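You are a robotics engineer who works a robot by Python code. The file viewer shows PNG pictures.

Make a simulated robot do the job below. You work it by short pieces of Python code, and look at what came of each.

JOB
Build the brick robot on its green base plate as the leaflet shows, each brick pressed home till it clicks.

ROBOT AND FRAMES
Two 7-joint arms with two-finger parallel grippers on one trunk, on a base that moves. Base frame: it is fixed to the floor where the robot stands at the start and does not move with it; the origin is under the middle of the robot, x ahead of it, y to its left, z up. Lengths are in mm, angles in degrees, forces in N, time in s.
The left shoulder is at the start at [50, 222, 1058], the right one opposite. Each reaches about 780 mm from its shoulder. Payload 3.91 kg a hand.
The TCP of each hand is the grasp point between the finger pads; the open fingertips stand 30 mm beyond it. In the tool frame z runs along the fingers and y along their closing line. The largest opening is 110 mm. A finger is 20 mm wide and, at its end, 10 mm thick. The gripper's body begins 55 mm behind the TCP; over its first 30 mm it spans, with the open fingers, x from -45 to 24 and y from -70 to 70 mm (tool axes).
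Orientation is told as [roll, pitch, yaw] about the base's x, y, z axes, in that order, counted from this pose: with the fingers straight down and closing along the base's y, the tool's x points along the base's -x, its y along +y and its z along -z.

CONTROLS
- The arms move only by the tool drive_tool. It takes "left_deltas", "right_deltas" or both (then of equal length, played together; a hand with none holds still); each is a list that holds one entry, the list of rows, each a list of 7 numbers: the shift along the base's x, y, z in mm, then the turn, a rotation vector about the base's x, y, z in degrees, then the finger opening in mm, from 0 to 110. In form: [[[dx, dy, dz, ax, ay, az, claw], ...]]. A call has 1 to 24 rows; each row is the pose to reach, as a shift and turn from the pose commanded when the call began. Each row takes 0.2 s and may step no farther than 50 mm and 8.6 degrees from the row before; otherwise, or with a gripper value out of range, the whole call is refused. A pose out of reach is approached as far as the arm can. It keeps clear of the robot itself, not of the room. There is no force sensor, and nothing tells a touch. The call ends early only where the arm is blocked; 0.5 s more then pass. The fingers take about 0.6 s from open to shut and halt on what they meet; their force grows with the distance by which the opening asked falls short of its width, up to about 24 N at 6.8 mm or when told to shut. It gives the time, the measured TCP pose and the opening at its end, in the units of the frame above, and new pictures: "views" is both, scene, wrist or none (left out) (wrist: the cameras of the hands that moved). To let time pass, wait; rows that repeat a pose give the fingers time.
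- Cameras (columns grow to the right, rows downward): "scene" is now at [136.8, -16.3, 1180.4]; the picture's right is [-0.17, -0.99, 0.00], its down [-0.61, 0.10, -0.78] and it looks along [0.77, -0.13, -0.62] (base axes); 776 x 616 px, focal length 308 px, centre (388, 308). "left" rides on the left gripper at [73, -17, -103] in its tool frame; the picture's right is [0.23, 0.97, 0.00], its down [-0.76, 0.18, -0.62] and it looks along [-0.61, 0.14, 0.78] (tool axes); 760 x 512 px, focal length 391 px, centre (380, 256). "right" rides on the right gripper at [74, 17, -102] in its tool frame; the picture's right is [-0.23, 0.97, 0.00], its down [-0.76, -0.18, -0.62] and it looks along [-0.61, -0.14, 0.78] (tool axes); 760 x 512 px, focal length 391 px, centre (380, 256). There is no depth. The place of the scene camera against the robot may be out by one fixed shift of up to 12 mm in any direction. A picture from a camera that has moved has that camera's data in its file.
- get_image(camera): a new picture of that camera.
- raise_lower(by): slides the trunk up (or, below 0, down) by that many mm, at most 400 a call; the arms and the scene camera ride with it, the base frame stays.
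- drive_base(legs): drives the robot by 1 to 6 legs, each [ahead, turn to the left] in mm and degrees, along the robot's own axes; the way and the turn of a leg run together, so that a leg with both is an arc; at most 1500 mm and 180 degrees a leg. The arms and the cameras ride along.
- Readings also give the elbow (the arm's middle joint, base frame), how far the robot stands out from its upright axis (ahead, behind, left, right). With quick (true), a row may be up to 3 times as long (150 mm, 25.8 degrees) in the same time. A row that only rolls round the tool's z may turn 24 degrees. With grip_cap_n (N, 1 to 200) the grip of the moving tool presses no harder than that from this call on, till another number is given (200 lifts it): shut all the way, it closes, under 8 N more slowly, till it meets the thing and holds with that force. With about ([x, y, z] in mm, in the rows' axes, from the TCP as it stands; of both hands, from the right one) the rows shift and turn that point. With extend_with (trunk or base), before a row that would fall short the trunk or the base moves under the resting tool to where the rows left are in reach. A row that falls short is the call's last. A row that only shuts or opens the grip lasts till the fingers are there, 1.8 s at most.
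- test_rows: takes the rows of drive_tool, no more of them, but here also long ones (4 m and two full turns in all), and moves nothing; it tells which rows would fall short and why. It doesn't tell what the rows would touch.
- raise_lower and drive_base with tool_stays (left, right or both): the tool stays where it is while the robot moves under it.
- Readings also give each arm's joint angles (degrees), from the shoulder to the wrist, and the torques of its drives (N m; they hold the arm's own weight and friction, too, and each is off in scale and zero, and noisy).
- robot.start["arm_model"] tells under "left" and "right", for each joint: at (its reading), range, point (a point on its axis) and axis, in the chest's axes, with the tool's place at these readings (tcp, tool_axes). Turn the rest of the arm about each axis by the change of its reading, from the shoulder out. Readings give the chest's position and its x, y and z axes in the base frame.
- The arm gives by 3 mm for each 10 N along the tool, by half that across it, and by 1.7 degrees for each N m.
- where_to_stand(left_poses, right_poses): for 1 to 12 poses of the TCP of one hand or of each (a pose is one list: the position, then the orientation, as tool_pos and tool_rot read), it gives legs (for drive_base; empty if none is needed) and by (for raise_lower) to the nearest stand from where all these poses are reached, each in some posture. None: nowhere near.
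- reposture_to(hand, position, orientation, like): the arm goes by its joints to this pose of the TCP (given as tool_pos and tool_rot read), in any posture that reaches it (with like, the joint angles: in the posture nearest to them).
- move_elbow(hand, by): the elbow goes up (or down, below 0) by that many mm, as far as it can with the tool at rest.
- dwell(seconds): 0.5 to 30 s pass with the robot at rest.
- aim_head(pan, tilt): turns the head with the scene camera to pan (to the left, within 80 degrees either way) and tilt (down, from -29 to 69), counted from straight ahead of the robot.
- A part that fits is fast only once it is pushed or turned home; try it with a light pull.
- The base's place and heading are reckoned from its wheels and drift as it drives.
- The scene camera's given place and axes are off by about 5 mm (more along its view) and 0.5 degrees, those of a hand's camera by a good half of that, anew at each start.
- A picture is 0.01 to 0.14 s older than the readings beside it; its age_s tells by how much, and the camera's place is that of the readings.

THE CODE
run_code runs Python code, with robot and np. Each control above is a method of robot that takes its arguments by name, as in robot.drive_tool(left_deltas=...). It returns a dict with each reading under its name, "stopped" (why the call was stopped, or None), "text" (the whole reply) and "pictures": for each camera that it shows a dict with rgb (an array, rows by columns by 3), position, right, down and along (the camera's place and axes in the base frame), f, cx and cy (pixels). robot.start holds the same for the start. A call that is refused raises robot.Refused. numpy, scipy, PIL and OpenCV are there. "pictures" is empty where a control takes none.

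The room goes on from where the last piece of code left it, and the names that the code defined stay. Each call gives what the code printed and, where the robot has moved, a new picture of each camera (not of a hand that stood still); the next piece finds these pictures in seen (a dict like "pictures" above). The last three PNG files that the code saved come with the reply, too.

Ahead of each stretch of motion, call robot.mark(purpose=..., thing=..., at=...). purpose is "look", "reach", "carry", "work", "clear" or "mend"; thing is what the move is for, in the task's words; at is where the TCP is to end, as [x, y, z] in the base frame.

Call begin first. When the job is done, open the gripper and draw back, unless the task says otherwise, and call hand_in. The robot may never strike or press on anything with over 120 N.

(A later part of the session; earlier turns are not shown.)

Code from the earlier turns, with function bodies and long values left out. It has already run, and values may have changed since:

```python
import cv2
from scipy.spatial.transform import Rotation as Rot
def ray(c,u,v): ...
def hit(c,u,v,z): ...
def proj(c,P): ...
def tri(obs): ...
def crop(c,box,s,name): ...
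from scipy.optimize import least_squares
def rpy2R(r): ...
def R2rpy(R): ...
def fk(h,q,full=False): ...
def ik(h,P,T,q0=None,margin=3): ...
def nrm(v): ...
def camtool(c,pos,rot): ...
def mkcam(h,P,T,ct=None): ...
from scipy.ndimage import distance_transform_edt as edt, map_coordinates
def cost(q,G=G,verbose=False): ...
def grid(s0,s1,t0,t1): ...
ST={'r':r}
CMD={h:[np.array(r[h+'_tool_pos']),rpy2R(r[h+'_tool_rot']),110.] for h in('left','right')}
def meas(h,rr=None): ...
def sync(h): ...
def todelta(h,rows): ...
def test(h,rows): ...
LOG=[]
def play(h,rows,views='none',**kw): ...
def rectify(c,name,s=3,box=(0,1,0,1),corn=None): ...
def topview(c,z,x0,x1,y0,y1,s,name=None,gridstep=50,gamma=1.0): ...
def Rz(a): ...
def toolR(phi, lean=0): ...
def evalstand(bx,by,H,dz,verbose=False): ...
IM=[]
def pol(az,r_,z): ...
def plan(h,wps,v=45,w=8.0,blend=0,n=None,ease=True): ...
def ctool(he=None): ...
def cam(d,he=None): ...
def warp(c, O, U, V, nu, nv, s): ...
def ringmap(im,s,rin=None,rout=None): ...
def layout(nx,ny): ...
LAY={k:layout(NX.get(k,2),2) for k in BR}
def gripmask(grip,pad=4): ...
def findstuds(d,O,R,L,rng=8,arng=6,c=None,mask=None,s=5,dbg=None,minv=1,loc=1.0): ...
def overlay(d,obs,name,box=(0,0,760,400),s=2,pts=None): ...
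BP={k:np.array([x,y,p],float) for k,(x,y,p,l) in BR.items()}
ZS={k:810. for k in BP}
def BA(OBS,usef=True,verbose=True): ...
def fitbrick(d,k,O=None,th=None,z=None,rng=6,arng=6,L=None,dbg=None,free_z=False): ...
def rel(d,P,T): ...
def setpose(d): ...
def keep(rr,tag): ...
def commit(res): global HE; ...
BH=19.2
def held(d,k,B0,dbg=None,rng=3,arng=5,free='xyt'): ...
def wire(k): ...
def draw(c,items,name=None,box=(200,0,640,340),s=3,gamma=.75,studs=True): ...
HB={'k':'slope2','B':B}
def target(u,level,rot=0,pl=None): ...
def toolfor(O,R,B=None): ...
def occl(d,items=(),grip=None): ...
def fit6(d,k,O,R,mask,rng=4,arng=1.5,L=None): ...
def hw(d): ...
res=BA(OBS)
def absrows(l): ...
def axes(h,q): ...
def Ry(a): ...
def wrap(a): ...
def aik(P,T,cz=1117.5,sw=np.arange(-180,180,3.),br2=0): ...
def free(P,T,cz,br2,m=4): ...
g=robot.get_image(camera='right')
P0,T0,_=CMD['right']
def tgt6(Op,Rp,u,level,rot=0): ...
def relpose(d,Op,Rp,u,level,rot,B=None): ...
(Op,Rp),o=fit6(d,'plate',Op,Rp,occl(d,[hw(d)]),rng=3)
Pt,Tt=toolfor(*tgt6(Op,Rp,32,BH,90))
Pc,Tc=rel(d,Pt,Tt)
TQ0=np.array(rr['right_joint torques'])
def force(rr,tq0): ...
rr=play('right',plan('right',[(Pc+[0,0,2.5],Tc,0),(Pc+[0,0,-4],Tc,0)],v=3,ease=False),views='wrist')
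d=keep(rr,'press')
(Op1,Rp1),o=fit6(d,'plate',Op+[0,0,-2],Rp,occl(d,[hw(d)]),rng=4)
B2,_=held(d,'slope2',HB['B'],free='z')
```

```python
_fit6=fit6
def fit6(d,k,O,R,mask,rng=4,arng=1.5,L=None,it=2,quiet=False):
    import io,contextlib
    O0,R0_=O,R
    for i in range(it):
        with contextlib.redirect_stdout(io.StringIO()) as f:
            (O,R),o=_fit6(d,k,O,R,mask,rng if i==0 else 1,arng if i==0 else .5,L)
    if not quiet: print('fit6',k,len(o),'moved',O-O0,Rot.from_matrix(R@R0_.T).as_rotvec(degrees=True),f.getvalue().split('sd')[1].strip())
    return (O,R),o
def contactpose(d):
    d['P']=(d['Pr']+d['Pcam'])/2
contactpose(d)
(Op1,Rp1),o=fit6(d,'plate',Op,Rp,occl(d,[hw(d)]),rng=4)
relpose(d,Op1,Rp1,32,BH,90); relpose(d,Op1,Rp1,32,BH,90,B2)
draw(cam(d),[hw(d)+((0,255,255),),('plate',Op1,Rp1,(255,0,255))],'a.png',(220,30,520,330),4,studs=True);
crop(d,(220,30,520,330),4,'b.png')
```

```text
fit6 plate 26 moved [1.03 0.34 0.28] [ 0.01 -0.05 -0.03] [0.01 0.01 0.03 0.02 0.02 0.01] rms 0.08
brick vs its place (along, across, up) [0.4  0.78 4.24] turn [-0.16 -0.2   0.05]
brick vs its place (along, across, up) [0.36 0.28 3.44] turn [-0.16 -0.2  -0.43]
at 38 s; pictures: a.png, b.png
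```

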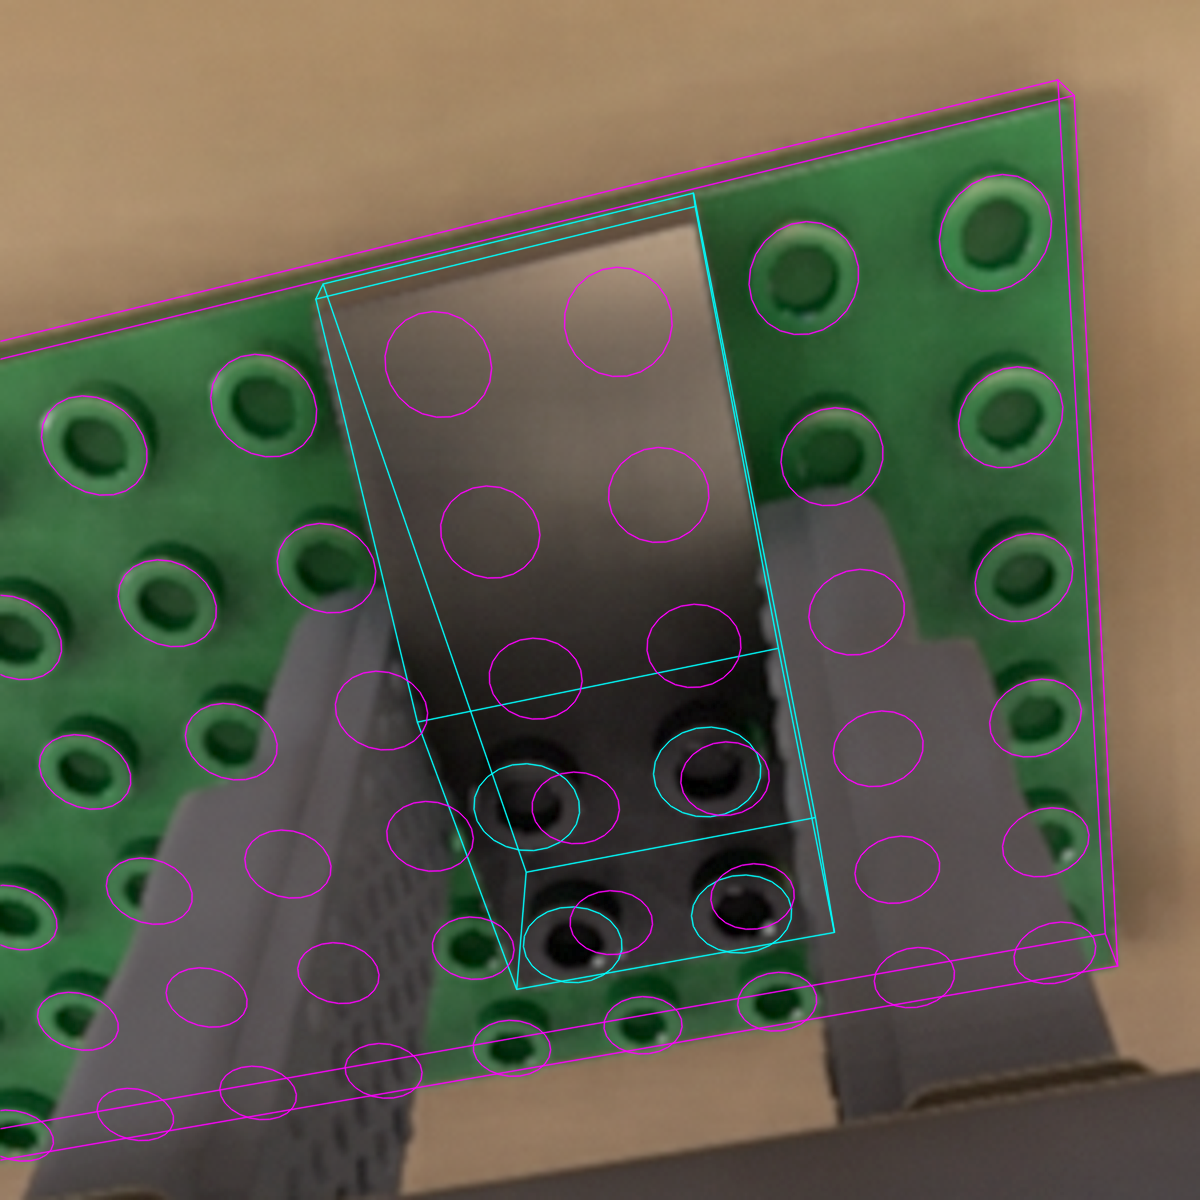

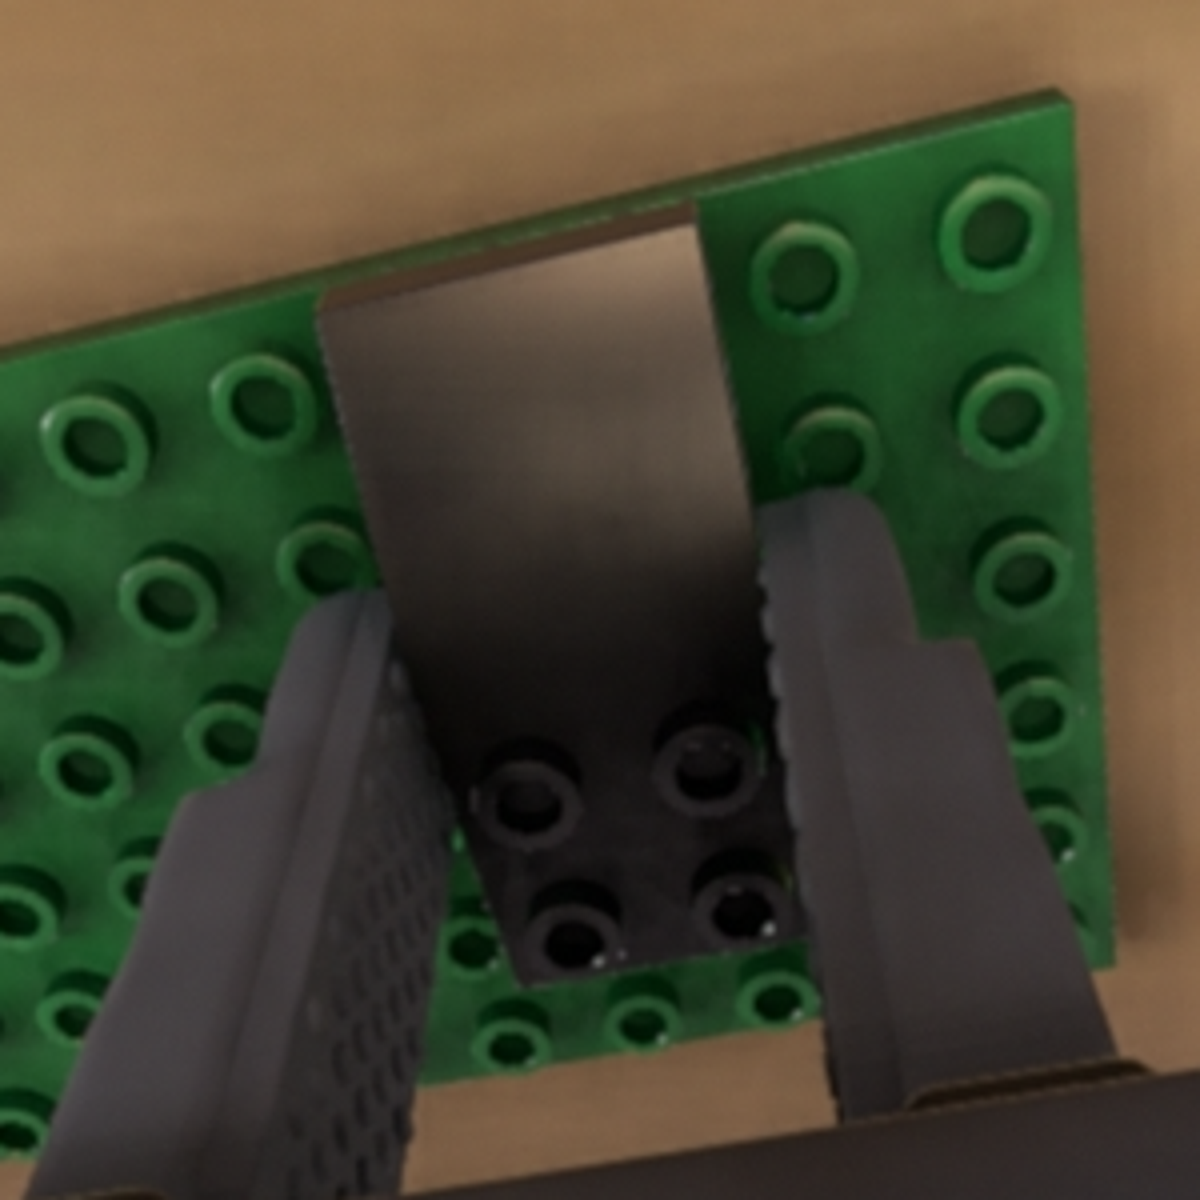

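```python
def check(u,level,rot,Op,Rp,tq=None,items=()):
    d=IM[-1]; contactpose(d)
    (Op1,Rp1),o=fit6(d,'plate',Op,Rp,occl(d,[hw(d),*items]),rng=4)
    B2,_=held(d,HB['k'],HB['B'],free='z')
    e=relpose(d,Op1,Rp1,u,level,rot); relpose(d,Op1,Rp1,u,level,rot,B2)
    if tq is not None: print('force',force(ST['r'],tq))
    return Op1,Rp1
rr=play('right',plan('right',[(Pc+[0.9,-0.3,-10],Tc,0)],v=3,ease=False),views='wrist'); d=keep(rr,'press2')
Op1,Rp1=check(32,BH,90,Op1,Rp1,TQ0)
crop(d,(220,30,520,330),4,'b.png')
```

```text
right at [659.  299.4 827.2] rpy [ 0.6 -0.2  2.2] grip 30.6 err [-1.36  1.11 14.11] t 39.1
fit6 plate 26 moved [ 0.   -0.01 -0.05] [-0.    0.01 -0.01] [0.01 0.01 0.02 0.02 0.02 0.01] rms 0.07
held slope2 n 4 delta [-0.45  0.03 -0.75  0.   -0.   -0.43] rms 0.07 O [-14.32  -0.15  14.95]
brick vs its place (along, across, up) [0.42 0.78 4.25] turn [-0.17 -0.2   0.06]
brick vs its place (along, across, up) [0.39 0.33 3.5 ] turn [-0.17 -0.2  -0.37]
force [  4.51   4.85 -25.95]
at 39 s; pictures: scene, b.png
```

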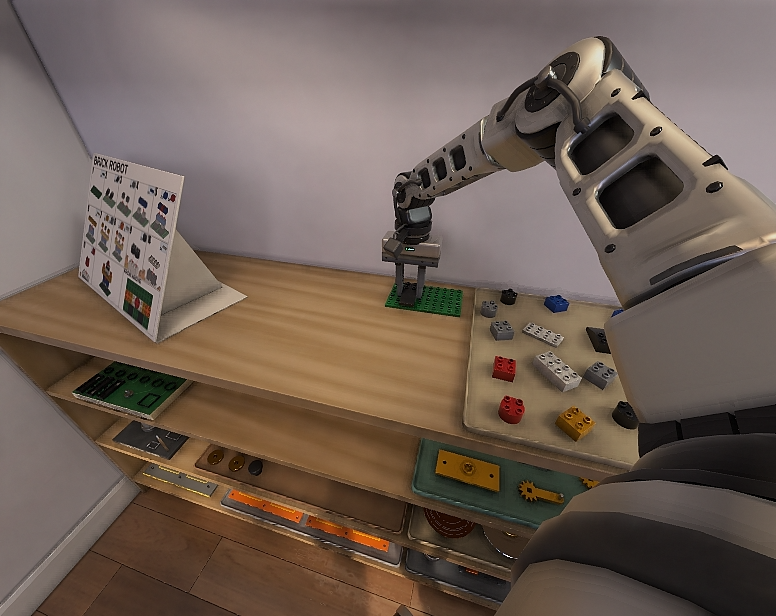

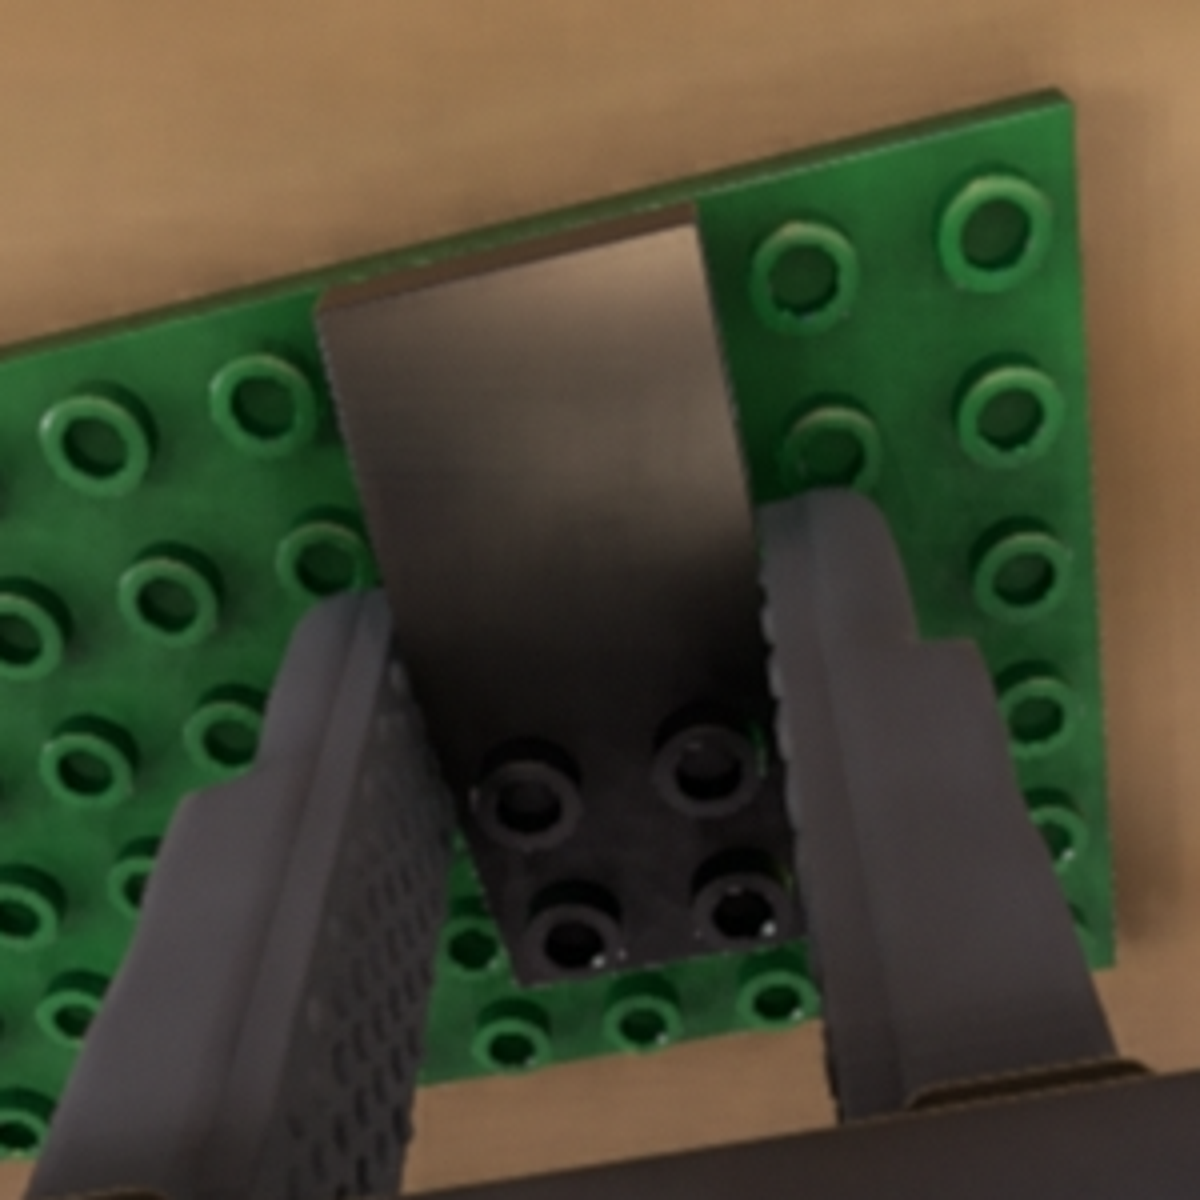

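```python
rr=play('right',plan('right',[(Pc+[0.9,-0.3,-17],Tc,0)],v=3.5,ease=False),views='wrist'); d=keep(rr,'press3')
Op1,Rp1=check(32,BH,90,Op1,Rp1,TQ0); print(rr['right_joint torques'],TQ0,rr['chest position'],rr['right_joint angles'])
crop(d,(220,30,520,330),4,'b.png')
```

```text
right at [659.6 299.6 825.6] rpy [ 0.5 -0.4  2.1] grip 30.7 err [-0.76  1.31 19.51] t 39.9
fit6 plate 26 moved [-0.57  0.65 -0.46] [-0.11  0.06  0.  ] [0.01 0.01 0.03 0.02 0.02 0.01] rms 0.08
held slope2 n 4 delta [-0.36  0.07  0.71  0.   -0.   -0.32] rms 0.14 O [-14.23  -0.18  13.49]
brick vs its place (along, across, up) [0.43 0.55 2.74] turn [-0.43 -0.25  0.02]
brick vs its place (along, across, up) [0.36 0.2  3.45] turn [-0.43 -0.25 -0.3 ]
force [  6.77   8.5  -36.28]
[-1.24, 1.73, -0.4, 0.51, 0.06, -1.78, 0.01] [13.41  4.13  1.88 -3.75  0.07 -0.16 -0.02] [-6.8, 122.9, 1038.9] [-59.4, 140.4, 14.2, 62.8, -37.0, 60.1, -134.0]
at 40 s; pictures: scene, b.png
```

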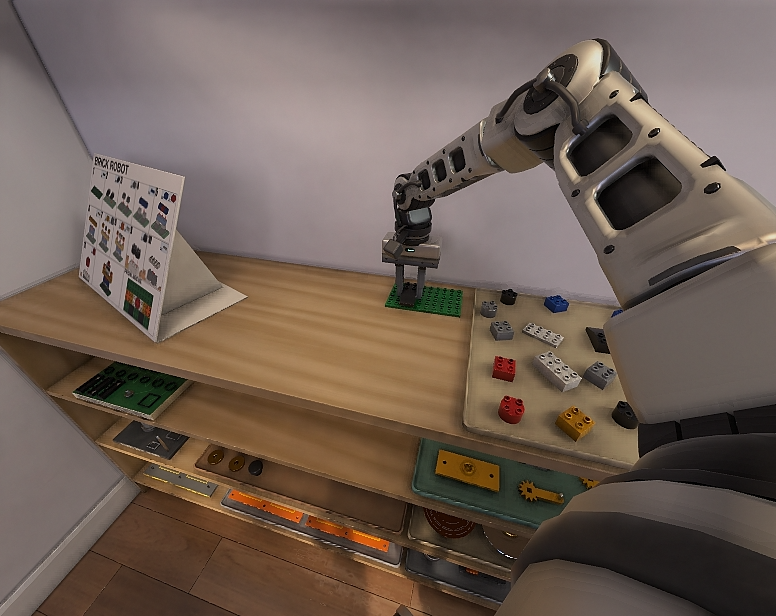

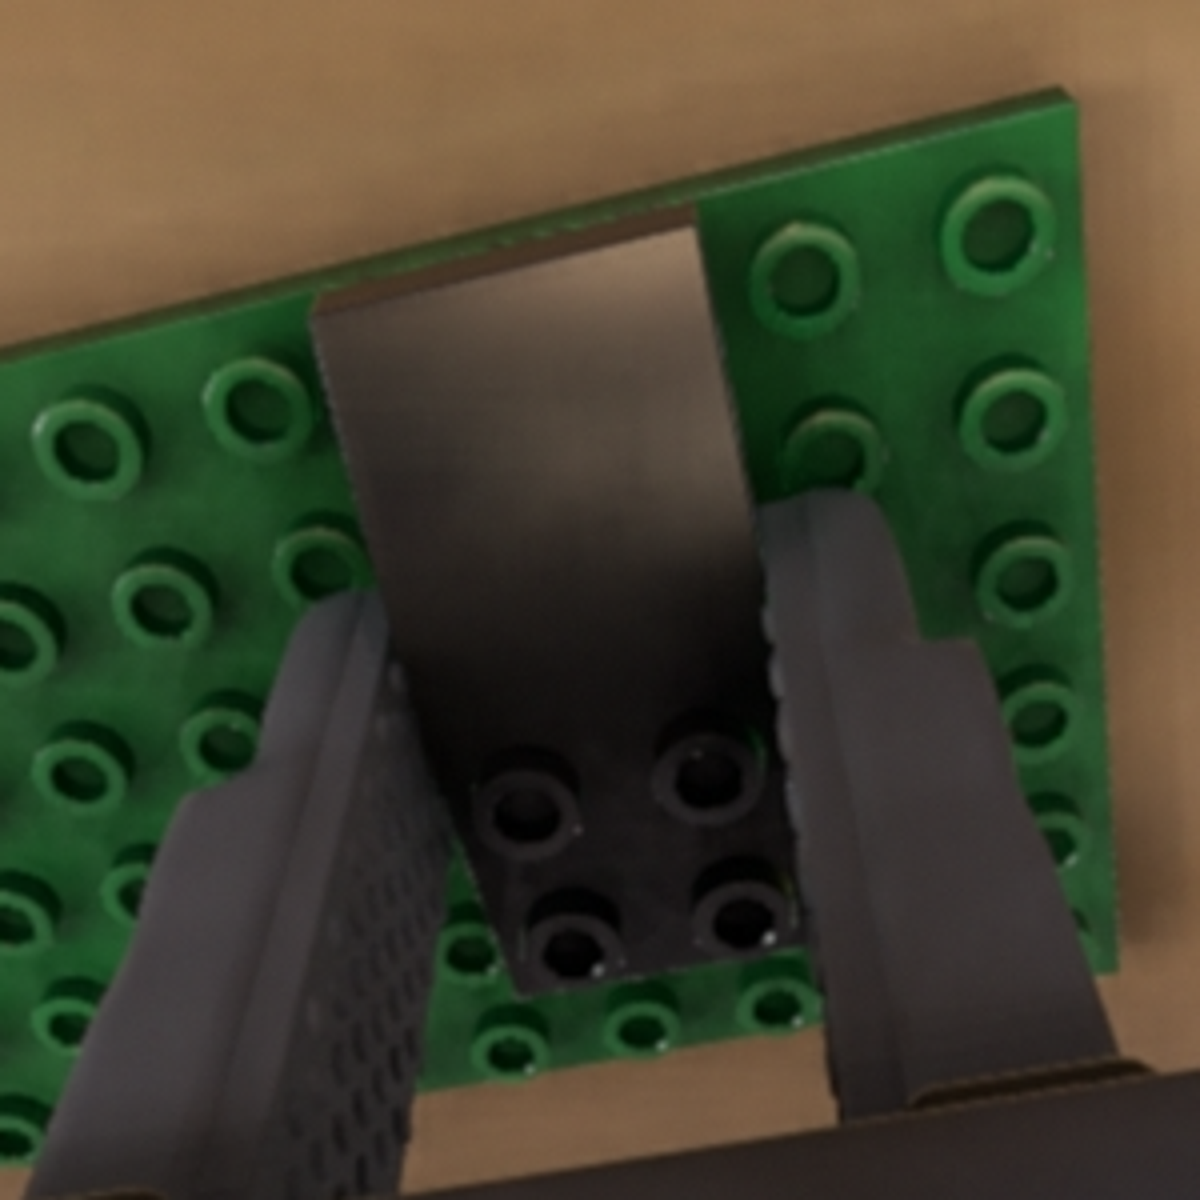

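```python
def edgeprof(c,A,Bp,D,rng=3,step=.05,n=40):
    """mean colour profile across the line A-Bp, shifted along D; returns offsets of the gradient's peaks"""
    ts=np.arange(-rng,rng+1e-6,step); pts=np.linspace(A,Bp,n)
    uv=proj(c,pts[None]+ts[:,None,None]*np.asarray(D))-.5
    f=np.stack([map_coordinates(c['rgb'][...,i].astype(float),[uv[...,1],uv[...,0]],order=3) for i in range(3)],-1).mean(1)
    g=np.linalg.norm(np.gradient(f,axis=0),axis=1)/step
    pk=[i for i in range(1,len(g)-1) if g[i]>g[i-1] and g[i]>=g[i+1] and g[i]>0.2*g.max()]
    return [(round(float(ts[i]),2),int(g[i])) for i in pk]
def E(c,O,R,a,b,D,**k): return edgeprof(c,O+R@np.array(a,float),O+R@np.array(b,float),R@np.array(D,float),**k)
for d in(IM[5],IM[-2],IM[-1]):
    (O,R),o=fit6(d,'plate',Op1,Rp1,occl(d,[hw(d)]),rng=4,quiet=True); c=cam(d); print(d['tag'],'camera in plate frame',R.T@(c['position']-O))
    print(' front',E(c,O,R,[-70,48,-4.6],[0,48,-4.6],[0,1,0]),E(c,O,R,[52,48,-4.6],[76,48,-4.6],[0,1,0]))
    print(' back',E(c,O,R,[-76,-48,-4.6],[-55,-48,-4.6],[0,-1,0]))
    print(' +end',E(c,O,R,[80,0,-4.6],[80,44,-4.6],[1,0,0]),' -end',E(c,O,R,[-80,0,-4.6],[-80,44,-4.6],[-1,0,0]))
    print(' slope toe',E(c,O,R,[20,48,0],[44,48,0],[0,1,0],rng=4),'back top',E(c,O,R,[19,-16,18.8],[38,-16,18.8],[0,-1,0]),'sides',E(c,O,R,[48,34,6],[48,46,4],[1,0,0]),E(c,O,R,[16,34,9],[16,46,5],[-1,0,0]))
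for d in IM[2:5]:
    c=cam(d); (O,R),o=fit6(d,'yel10',np.r_[BP['yel10'][:2],ZS['yel10']],Rz(BP['yel10'][2]),occl(d),quiet=True); print(d['tag'],'camera in brick frame',R.T@(c['position']-O))
    print(' near side',E(c,O,R,[30,16,-4.6],[60,16,-4.6],[0,1,0],rng=4),' far side',E(c,O,R,[-20,-16,-4.6],[50,-16,-4.6],[0,-1,0]))
    O=np.r_[BP['slope2'][:2],ZS['slope2']];R=Rz(BP['slope2'][2]); x,_=fitbrick(d,'slope2'); O[:2]=x[:2]; print(R.T@(c['position']-O))
    print(' toe',E(c,O,R,[48,-12,-23.8],[48,12,-23.8],[1,0,0],rng=4),'back',E(c,O,R,[-16,3,-4.6],[-16,14,-4.6],[-1,0,0]))
```

```text
hov_slope2 camera in plate frame [ 49.18  81.57 152.2 ]
 front [(-1.0, 32), (-0.4, 52), (0.75, 110)] [(-0.95, 78), (-0.35, 87), (0.75, 137)]
 back [(-1.95, 22), (-0.0, 40)]
 +end [(-0.3, 75)]  -end [(-1.65, 20), (-0.05, 41)]
 slope toe [(0.05, 79), (0.65, 62), (1.7, 128)] back top [(-0.5, 3), (0.8, 9), (2.6, 2)] sides [(-2.05, 103)] [(-2.7, 5), (-1.85, 2), (-0.95, 2), (-0.45, 1), (0.1, 1), (1.0, 2), (2.05, 4)]
press2 camera in plate frame [ 50.1   83.15 135.22]
 front [(-0.95, 36), (-0.4, 59), (1.0, 122)] [(-1.0, 88), (-0.4, 99), (0.95, 150)]
 back [(-0.05, 38)]
 +end [(-0.25, 78)]  -end [(-0.1, 38)]
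 slope toe [(-1.6, 142), (0.25, 35), (0.75, 29), (2.1, 132)] back top [(-0.95, 28), (-0.05, 28)] sides [(-0.0, 142)] [(-0.55, 28), (0.15, 95), (1.9, 24)]
press3 camera in plate frame [ 50.07  83.41 133.34]
 front [(-0.95, 31), (-0.4, 54), (1.0, 116)] [(-1.0, 81), (-0.4, 92), (0.95, 141)]
 back [(-0.0, 34)]
 +end [(-0.2, 71)]  -end [(-2.95, 10), (-0.1, 35)]
 slope toe [(-1.65, 130), (0.3, 32), (2.15, 123)] back top [(-0.95, 21), (-0.0, 27)] sides [(-0.0, 139)] [(-0.55, 29), (0.15, 95), (1.85, 21)]
h_slope2 camera in brick frame [106.36  32.92 158.13]
 near side [(-3.55, 14), (-0.3, 55), (0.9, 29), (3.45, 11)]  far side [(-0.1, 73)]
slope2 n 4 pose [ 424.78 -199.08   81.68  807.21] rms 0.18 score 5.1
[112.1  -12.41 158.54]
 toe [(-3.15, 56), (-0.7, 64), (3.05, 16)] back [(-1.8, 67), (-0.1, 35)]
h2_slope2 camera in brick frame [ 76.24  29.9  136.41]
 near side [(-2.75, 49), (-0.7, 73), (-0.25, 64), (0.9, 34), (1.35, 31), (3.35, 38)]  far side [(-0.75, 65), (-0.1, 86)]
slope2 n 4 pose [ 424.55 -198.93   81.39  807.21] rms 0.11 score 5.4
[ 82.37 -19.16 136.57]
 toe [(-2.15, 62), (-1.15, 13), (-0.45, 63), (1.15, 14), (3.35, 17)] back [(-2.35, 53), (-1.0, 33), (0.05, 77)]
g_slope2 camera in brick frame [ 75.79  31.36 112.15]
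 near side [(-2.0, 49), (-0.75, 50), (-0.35, 85), (-0.0, 31), (0.75, 24), (1.3, 41), (1.9, 37), (2.0, 59)]  far side [(-0.3, 118), (-0.1, 86)]
slope2 n 2 pose [ 424.51 -198.8    81.53  807.21] rms 0.09 score 6.5
[ 81.96 -18.38 112.02]
 toe [(-2.5, 67), (-1.25, 17), (-0.55, 80)] back [(-1.6, 48), (0.3, 64)]
at 40 s; pictures: none, as the robot has not moved
```

```python
# brick in the hand now: slipped 1.5 mm, and the black studs read 0.3 mm too far forward
HB['B']=(HB['B'][0]+[-0.35,0,-1.5],HB['B'][1])
robot.mark(purpose="mend", thing="centre the first black slope brick on the studs", at=list(Pt+[0,0,4]))
rr=play('right',plan('right',[(Pc+[0.5,-0.2,4.6],Tc,0)],v=8,ease=False),views='wrist'); d=keep(rr,'ease')
Op1,Rp1=check(32,BH,90,Op1,Rp1,TQ0); print(rr['right_joint angles'])
crop(d,(220,30,520,330),4,'b.png')
```

```text
right at [659.8 298.2 827.8] rpy [ 0.3 -0.1  2. ] grip 30.6 err [-0.16 -0.19  0.11] t 40.9
fit6 plate 25 moved [ 0.49 -0.43  0.69] [-0.03 -0.07  0.02] [0.01 0.01 0.02 0.02 0.02 0.01] rms 0.07
held slope2 n 4 delta [ 0.03  0.03 -0.72  0.   -0.   -0.25] rms 0.1 O [-14.19  -0.14  13.42]
brick vs its place (along, across, up) [-1.14 -0.14  6.  ] turn [-0.07 -0.12 -0.09]
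brick vs its place (along, across, up) [-1.17 -0.11  5.28] turn [-0.07 -0.12 -0.34]
force [ 0.26  2.39 -1.74]
[-58.2, 139.4, 15.1, 63.9, -38.8, 61.0, -132.9]
at 41 s; pictures: scene, b.png
```

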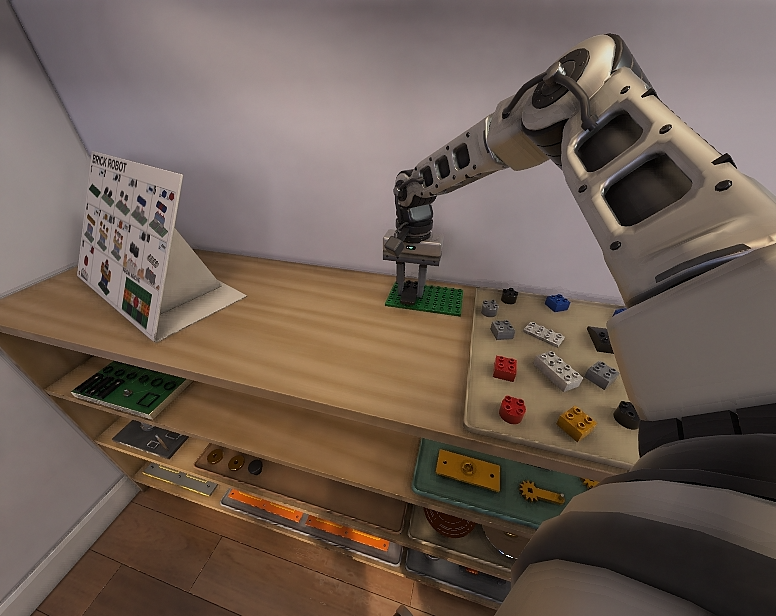

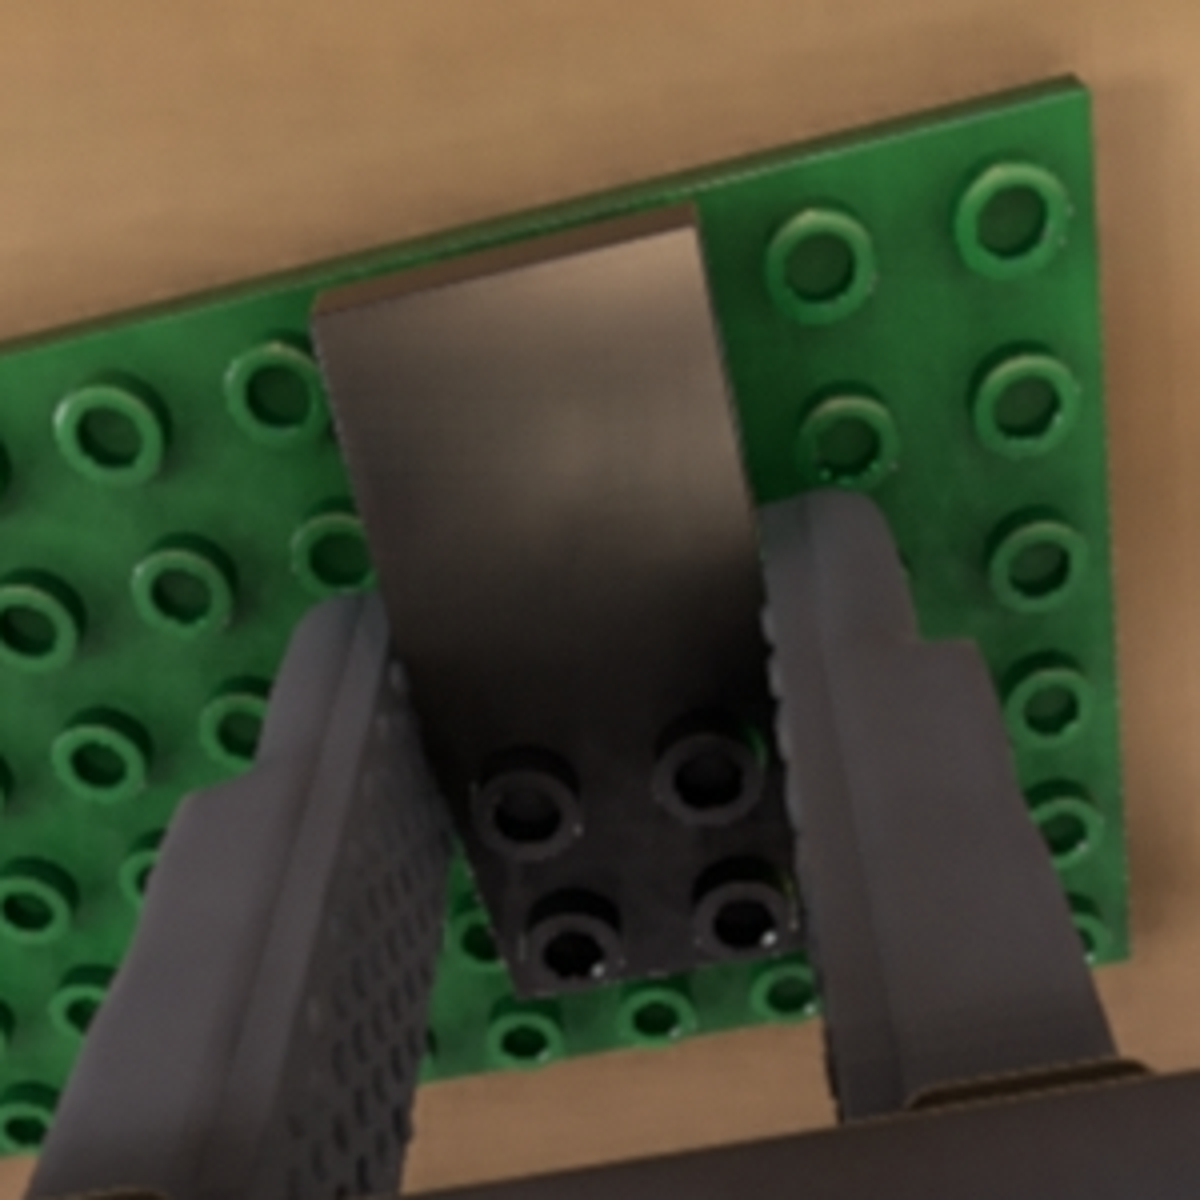

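```python
def nudge(dv,tag,u=32,level=BH,rot=90,v=8):
    global Op1,Rp1,rr,d
    rr=play('right',plan('right',[(CMD['right'][0]+Rp1@np.array(dv,float),None,None)],v=v,ease=False),views='wrist'); d=keep(rr,tag)
    Op1,Rp1=check(u,level,rot,Op1,Rp1,TQ0)
nudge([0.7,0,-1.2],'n1'); print(rr['right_joint angles'])
```

```text
right at [660.6 300.2 827.1] rpy [ 0.4 -0.2  2.1] grip 30.6 err [0.67 1.11 0.61] t 41.5
fit6 plate 25 moved [ 0.05  0.12 -0.62] [ 0.1  -0.04  0.  ] [0.02 0.02 0.04 0.03 0.04 0.01] rms 0.09
held slope2 n 4 delta [ 0.03  0.03 -0.72  0.   -0.   -0.25] rms 0.1 O [-14.19  -0.14  13.42]
brick vs its place (along, across, up) [ 0.66 -1.03  5.5 ] turn [-0.06 -0.09 -0.03]
brick vs its place (along, across, up) [ 0.64 -1.    4.78] turn [-0.06 -0.09 -0.28]
force [ 0.55  2.14 -1.62]
[-58.7, 139.6, 15.4, 63.2, -38.6, 61.1, -133.1]
at 42 s; pictures: scene
```

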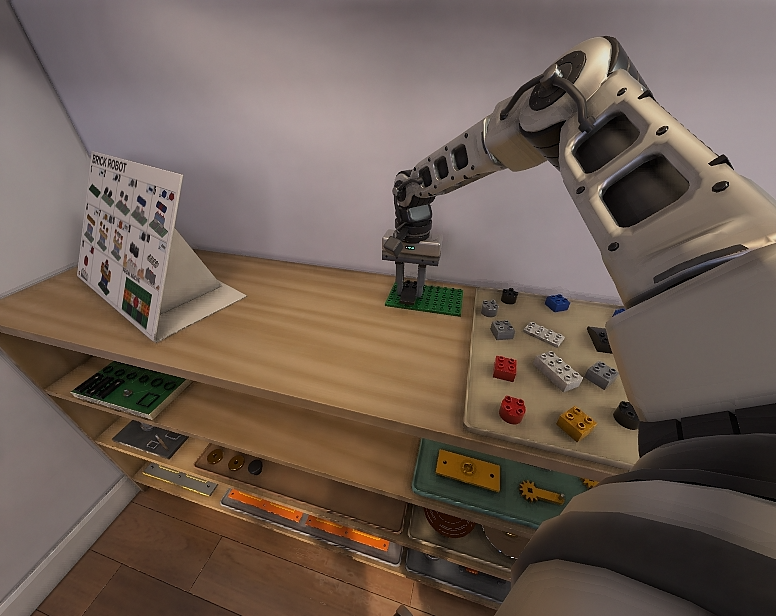

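```python
for i in range(2):
    g=robot.get_image(camera='right'); d=keep(g,'rest'); print(g['pictures']['right']['age_s'],g['taken'])
    check(32,BH,90,Op1,Rp1)
for l in LOG[-7:]:
    print(l[1][0],l[2]['right_joint angles'],l[2]['chest position'],l[2]['clock'])
```

```text
0.02 
fit6 plate 25 moved [ 0.   -0.   -0.01] [ 0.    0.02 -0.  ] [0.02 0.02 0.04 0.03 0.04 0.01] rms 0.09
held slope2 n 4 delta [ 0.09  0.02 -0.66  0.    0.   -0.2 ] rms 0.11 O [-14.13  -0.13  13.36]
brick vs its place (along, across, up) [ 0.67 -1.01  5.51] turn [-0.07 -0.09 -0.03]
brick vs its place (along, across, up) [ 0.65 -0.93  4.85] turn [-0.07 -0.09 -0.23]
0.02 
fit6 plate 25 moved [ 0. -0. -0.] [ 0.  0. -0.] [0.01 0.02 0.04 0.03 0.03 0.01] rms 0.09
held slope2 n 4 delta [ 0.03  0.03 -0.72  0.   -0.   -0.25] rms 0.1 O [-14.19  -0.14  13.42]
brick vs its place (along, across, up) [ 0.67 -1.02  5.5 ] turn [-0.06 -0.09 -0.03]
brick vs its place (along, across, up) [ 0.64 -0.99  4.79] turn [-0.06 -0.09 -0.28]
[660.68 298.03 843.24] [-66.6, 146.3, 4.8, 60.7, -22.0, 51.6, -141.5] [-5.2, 124.3, 1117.7] 34.4
[659.82 299.04 828.51] [-57.4, 144.4, 6.7, 63.1, -28.2, 59.0, -137.9] [-3.2, 123.9, 1037.0] 37.2
[659.46 298.59 819.09] [-58.5, 140.3, 13.9, 63.5, -37.0, 60.3, -133.9] [-4.6, 123.3, 1039.2] 38.4
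[660.36 298.29 813.09] [-59.0, 140.4, 14.1, 63.0, -36.9, 60.5, -134.1] [-5.5, 124.3, 1038.8] 39.1
[660.36 298.29 806.09] [-59.4, 140.4, 14.2, 62.8, -37.0, 60.1, -134.0] [-6.8, 122.9, 1038.9] 39.9
[659.96 298.39 827.69] [-58.2, 139.4, 15.1, 63.9, -38.8, 61.0, -132.9] [-2.9, 124.4, 1037.7] 40.9
[659.93 299.09 826.49] [-58.7, 139.6, 15.4, 63.2, -38.6, 61.1, -133.1] [-2.8, 124.5, 1038.0] 41.5
at 42 s; pictures: none, as the robot has not moved
```

```python
nudge([-0.6,0.6,-2.4],'n2'); print(rr['right_joint angles'])
```

```text
right at [659.4 299.3 825.7] rpy [ 0.4 -0.2  2.1] grip 30.6 err [0.04 0.83 1.62] t 42.0
fit6 plate 24 moved [-0.08  0.15  0.23] [-0.02  0.04 -0.03] [0.02 0.02 0.04 0.03 0.04 0.01] rms 0.09
held slope2 n 4 delta [ 0.11 -0.   -0.61  0.   -0.   -0.19] rms 0.1 O [-14.11  -0.11  13.31]
brick vs its place (along, across, up) [0.63 0.15 4.15] turn [-0.13 -0.13  0.  ]
brick vs its place (along, across, up) [0.64 0.25 3.53] turn [-0.13 -0.13 -0.18]
force [-0.56  0.85 -0.52]
[-58.7, 139.6, 15.3, 63.7, -38.7, 60.7, -132.9]
at 42 s; pictures: scene
```

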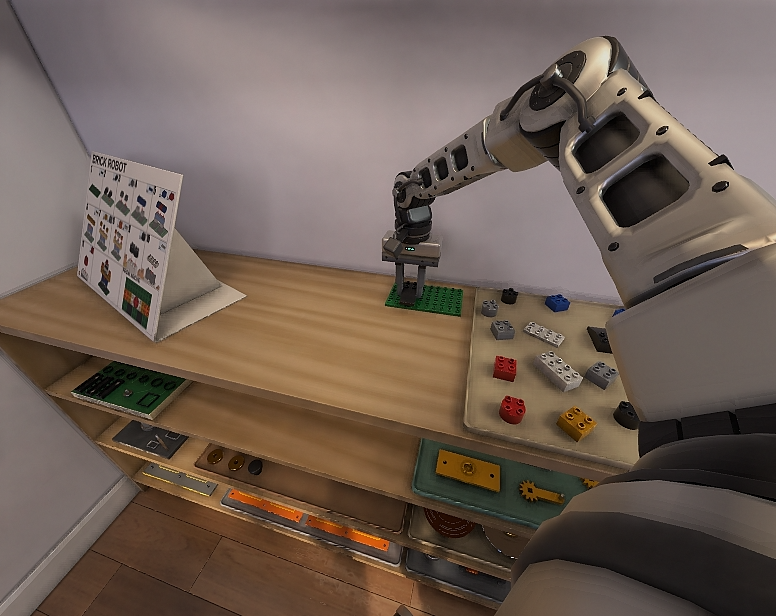

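```python
nudge([-0.9,-0.2,-0.6],'n3'); print(rr['right_joint angles'])
```

```text
right at [659.6 298.9 825.6] rpy [ 0.5 -0.3  2.1] grip 30.6 err [0.01 1.32 2.12] t 42.4
fit6 plate 25 moved [-0.62 -0.4   0.63] [-0.02  0.    0.01] [0.01 0.01 0.03 0.03 0.03 0.01] rms 0.08
held slope2 n 4 delta [ 0.03  0.01 -0.69  0.   -0.   -0.15] rms 0.12 O [-14.18  -0.12  13.39]
brick vs its place (along, across, up) [0.23 0.02 4.17] turn [-0.2  -0.23  0.03]
brick vs its place (along, across, up) [0.23 0.05 3.47] turn [-0.2  -0.23 -0.12]
force [ 0.85  1.79 -5.87]
[-58.6, 139.5, 15.3, 63.8, -38.8, 60.6, -132.9]
at 42 s; pictures: scene
```

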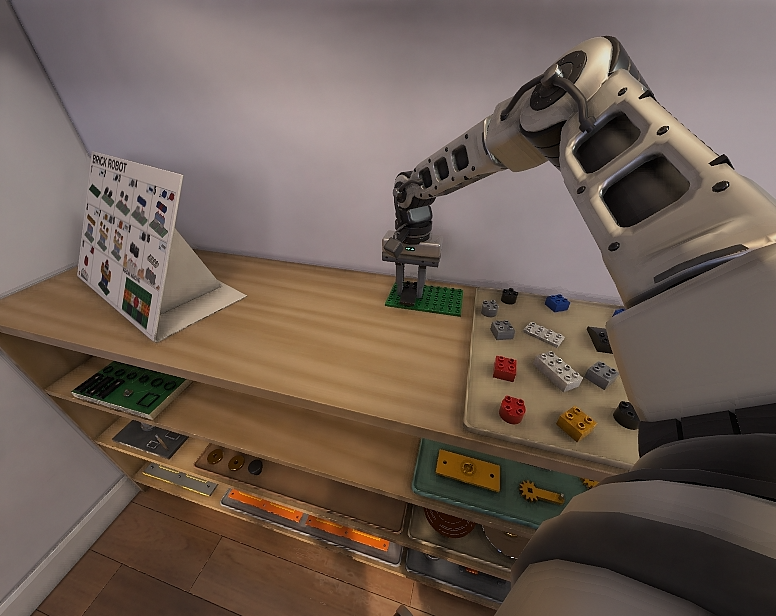

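```python
robot.mark(purpose="work", thing="press the first black slope brick home", at=list(Pt))
nudge([-0.4,0,-15],'n4',v=5); print(rr['right_joint angles'])
```

```text
right at [659.9 300.1 821.3] rpy [ 0.7 -0.2  2.2] grip 30.6 err [ 0.28  2.92 12.82] t 43.5
fit6 plate 27 moved [-0.74  0.25 -1.22] [0.   0.17 0.08] [0.01 0.01 0.02 0.02 0.02 0.01] rms 0.08
held slope2 n 4 delta [-0.04  0.04 -0.79  0.   -0.   -0.21] rms 0.12 O [-14.25  -0.15  13.49]
brick vs its place (along, across, up) [-0.15 -0.66  0.  ] turn [-0.32 -0.32 -0.05]
brick vs its place (along, across, up) [-0.18 -0.7  -0.79] turn [-0.32 -0.32 -0.26]
force [  3.     4.59 -24.09]
[-59.7, 139.4, 15.6, 63.3, -38.8, 60.1, -133.2]
at 43 s; pictures: scene, right
```

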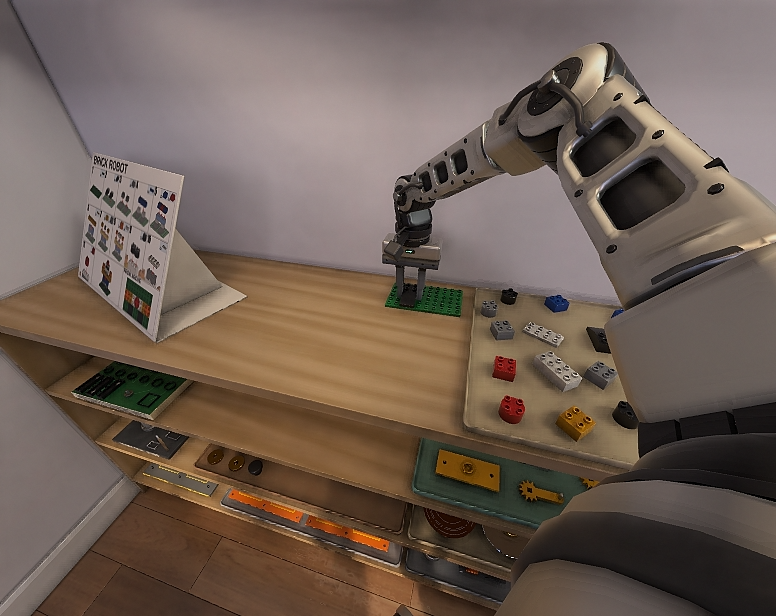

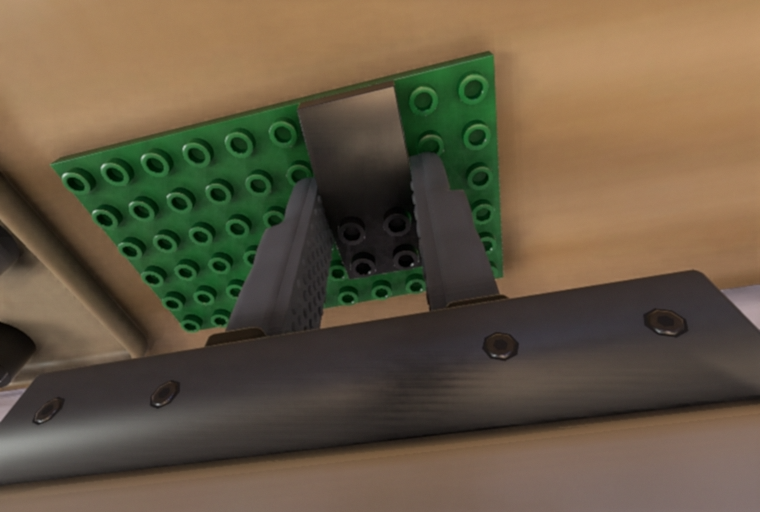

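```python
d=IM[-1]; c=cam(d); O,R=Op1,Rp1
print(' slope toe',E(c,O,R,[20,48,-4.6],[44,48,-4.6],[0,1,0],rng=4),'back top',E(c,O,R,[19,-16,14.6],[38,-16,14.6],[0,-1,0]),'sides',E(c,O,R,[48,34,6],[48,46,4],[1,0,0]))
crop(d,(220,30,520,330),4,'a.png')
robot.mark(purpose="work", thing="light pull on the first black slope brick", at=[659.8,298.4,824.6])
rr=play('right',plan('right',[([659.8,298.4,824.6],None,None)],v=8,ease=False),views='wrist'); d=keep(rr,'pull')
Op1,Rp1=check(32,BH,90,Op1,Rp1,TQ0); print(Op1)
```

```text
slope toe [(-2.6, 132), (-0.7, 32), (1.0, 133)] back top [(-2.35, 13), (-0.0, 29), (0.8, 18)] sides [(-0.4, 149)]
right at [658.7 298.8 823.3] rpy [ 0.5 -0.2  2.2] grip 30.6 err [-1.1  0.4 -1.3] t 44.4
fit6 plate 27 moved [ 0.03 -0.53  3.02] [-0.14  0.01 -0.01] [0.01 0.01 0.03 0.02 0.02 0.01] rms 0.08
held slope2 n 4 delta [-0.01  0.04 -0.77  0.   -0.   -0.29] rms 0.15 O [-14.23  -0.16  13.47]
brick vs its place (along, across, up) [-0.17 -0.65  0.03] turn [-0.3  -0.33 -0.03]
brick vs its place (along, across, up) [-0.21 -0.67 -0.75] turn [-0.3  -0.33 -0.32]
force [-0.01  3.05 -0.67]
[674.09 267.25 792.15]
at 44 s; pictures: scene, a.png
```

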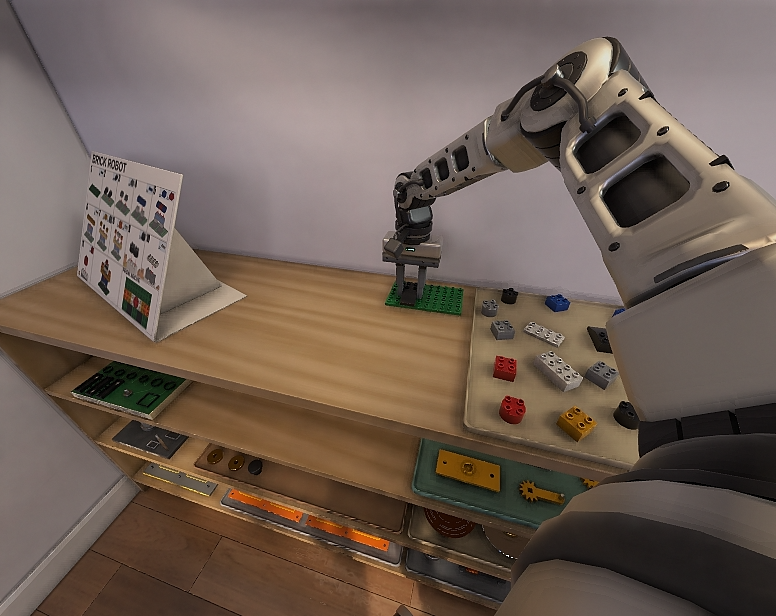

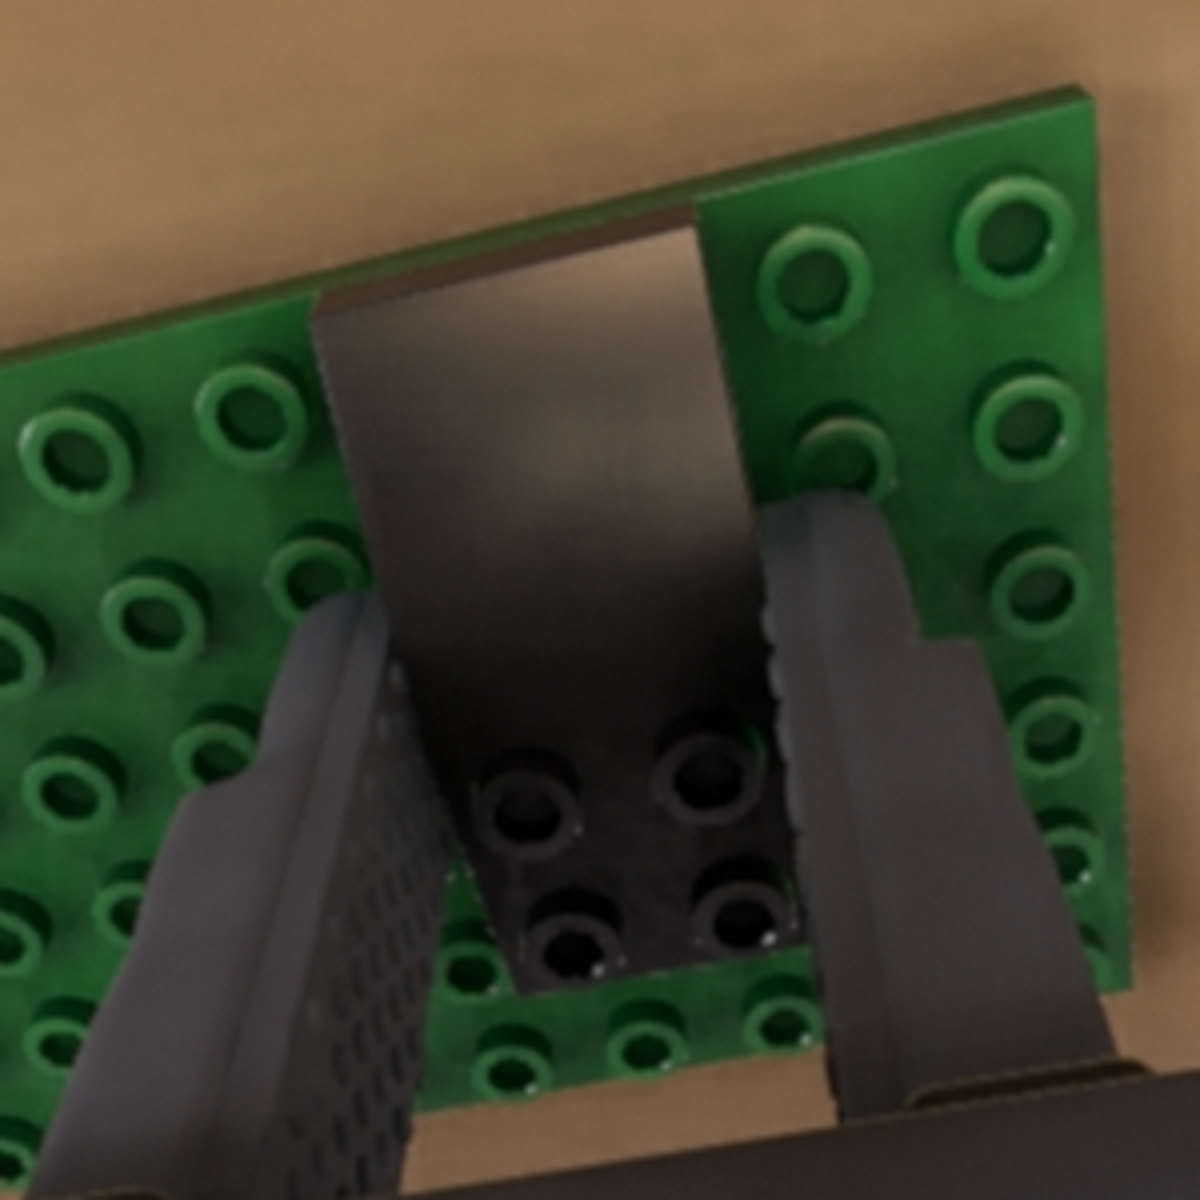

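```python
RAIL=np.ones((512,760),np.uint8); cv2.fillPoly(RAIL,[np.array([(0,420),(38,371),(700,267),(760,325),(760,512),(0,512)])],0); RAIL[:1]=0; RAIL=edt(RAIL)
def fitrel(d,k,Op,Rp,u,v,z,rot,mask=None,rng=3,arng=4,free_z=False,quiet=False):
    """place of brick k in the plate's frame, its stud tops being z over the plate's"""
    c=cam(d); O=Op+Rp@[u,v,z]; R=Rp@Rz(rot); L=LAY[k]
    o,off=findstuds(d,O,R,L,rng=rng,arng=arng,c=c,mask=RAIL if mask is None else mask); a=np.array(o)
    if len(o)<2: print('few studs',k); return None
    f=lambda x:np.r_[(proj(c,Op+(np.array([x[0],x[1],x[3]])+L[a[:,0].astype(int)]@Rz(x[2]).T)@Rp.T)-a[:,1:3]).ravel(),(x[3]-z)*(0 if free_z else 100)]
    s=least_squares(f,np.r_[np.array([u,v])+(Rz(rot)@[off[0],off[1],0])[:2],rot+off[2],z],loss='soft_l1',f_scale=.3)
    if not quiet: print('  rel',k,'n',len(o),'u,v,turn,z',s.x,'rms',round(float(np.sqrt(np.mean(s.fun[:-1]**2))),2))
    return s.x
PL={}
fitrel(IM[-1],'slope2',Op1,Rp1,32,0,BH,90)
PL['slope2']=np.array([31.83,-0.27,89.9,BH])
robot.mark(purpose="clear", thing="first black slope brick", at=[659.8,298.4,870])
P0,T0,_=CMD['right']; Pd=P0+[0,0,-3.0]
rr=play('right',[(Pd,T0,0),(Pd,T0,47)])
BP['plate'][:2]=[674.4,267.3]
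k='slope1'; Pg=np.r_[BP[k][:2],ZS[k]+14.2]+Rz(BP[k][2])@[14,0,0]
wp=[(Pd+[0,0,45],toolR(180),47),(np.array([625,190,900.]),toolR(120),47),(np.array([610,30,895.]),toolR(45),47),(Pg+[0,0,55],toolR(10),47),(Pg+[0,0,42],toolR(BP[k][2]),47)]
rows=plan('right',wp,v=42,w=8.3,blend=1,ease=False); print(len(rows),test('right',rows[:24]))
robot.mark(purpose="reach", thing="second black slope brick", at=list(Pg))
rr=play('right',rows,views='wrist'); d=keep(rr,'h_slope1'); print(rr['right_joint angles'],rr['right_elbow'])
x,o=fitbrick(d,k)
```

```text
rel slope2 n 4 u,v,turn,z [31.91 -0.13 89.58 19.2 ] rms 0.17
right at [658.5 300.1 822.1] rpy [ 0.6 -0.2  2.2] grip 46.3 err [-1.3  1.7  0.5] t 45.0
23 every row is in reach
right at [617.4 -65.2 863.4] rpy [   0.3    0.  -176.9] grip 46.3 err [-0.08  0.72 -0.01] t 50.1
[3.1, 134.9, -63.5, 95.6, -29.9, 47.5, 4.2] [394.6, -83.3, 1235.5]
slope1 n 4 pose [603.25 -66.38   2.83 807.21] rms 0.05 score 4.3
at 50 s; pictures: scene, right
```

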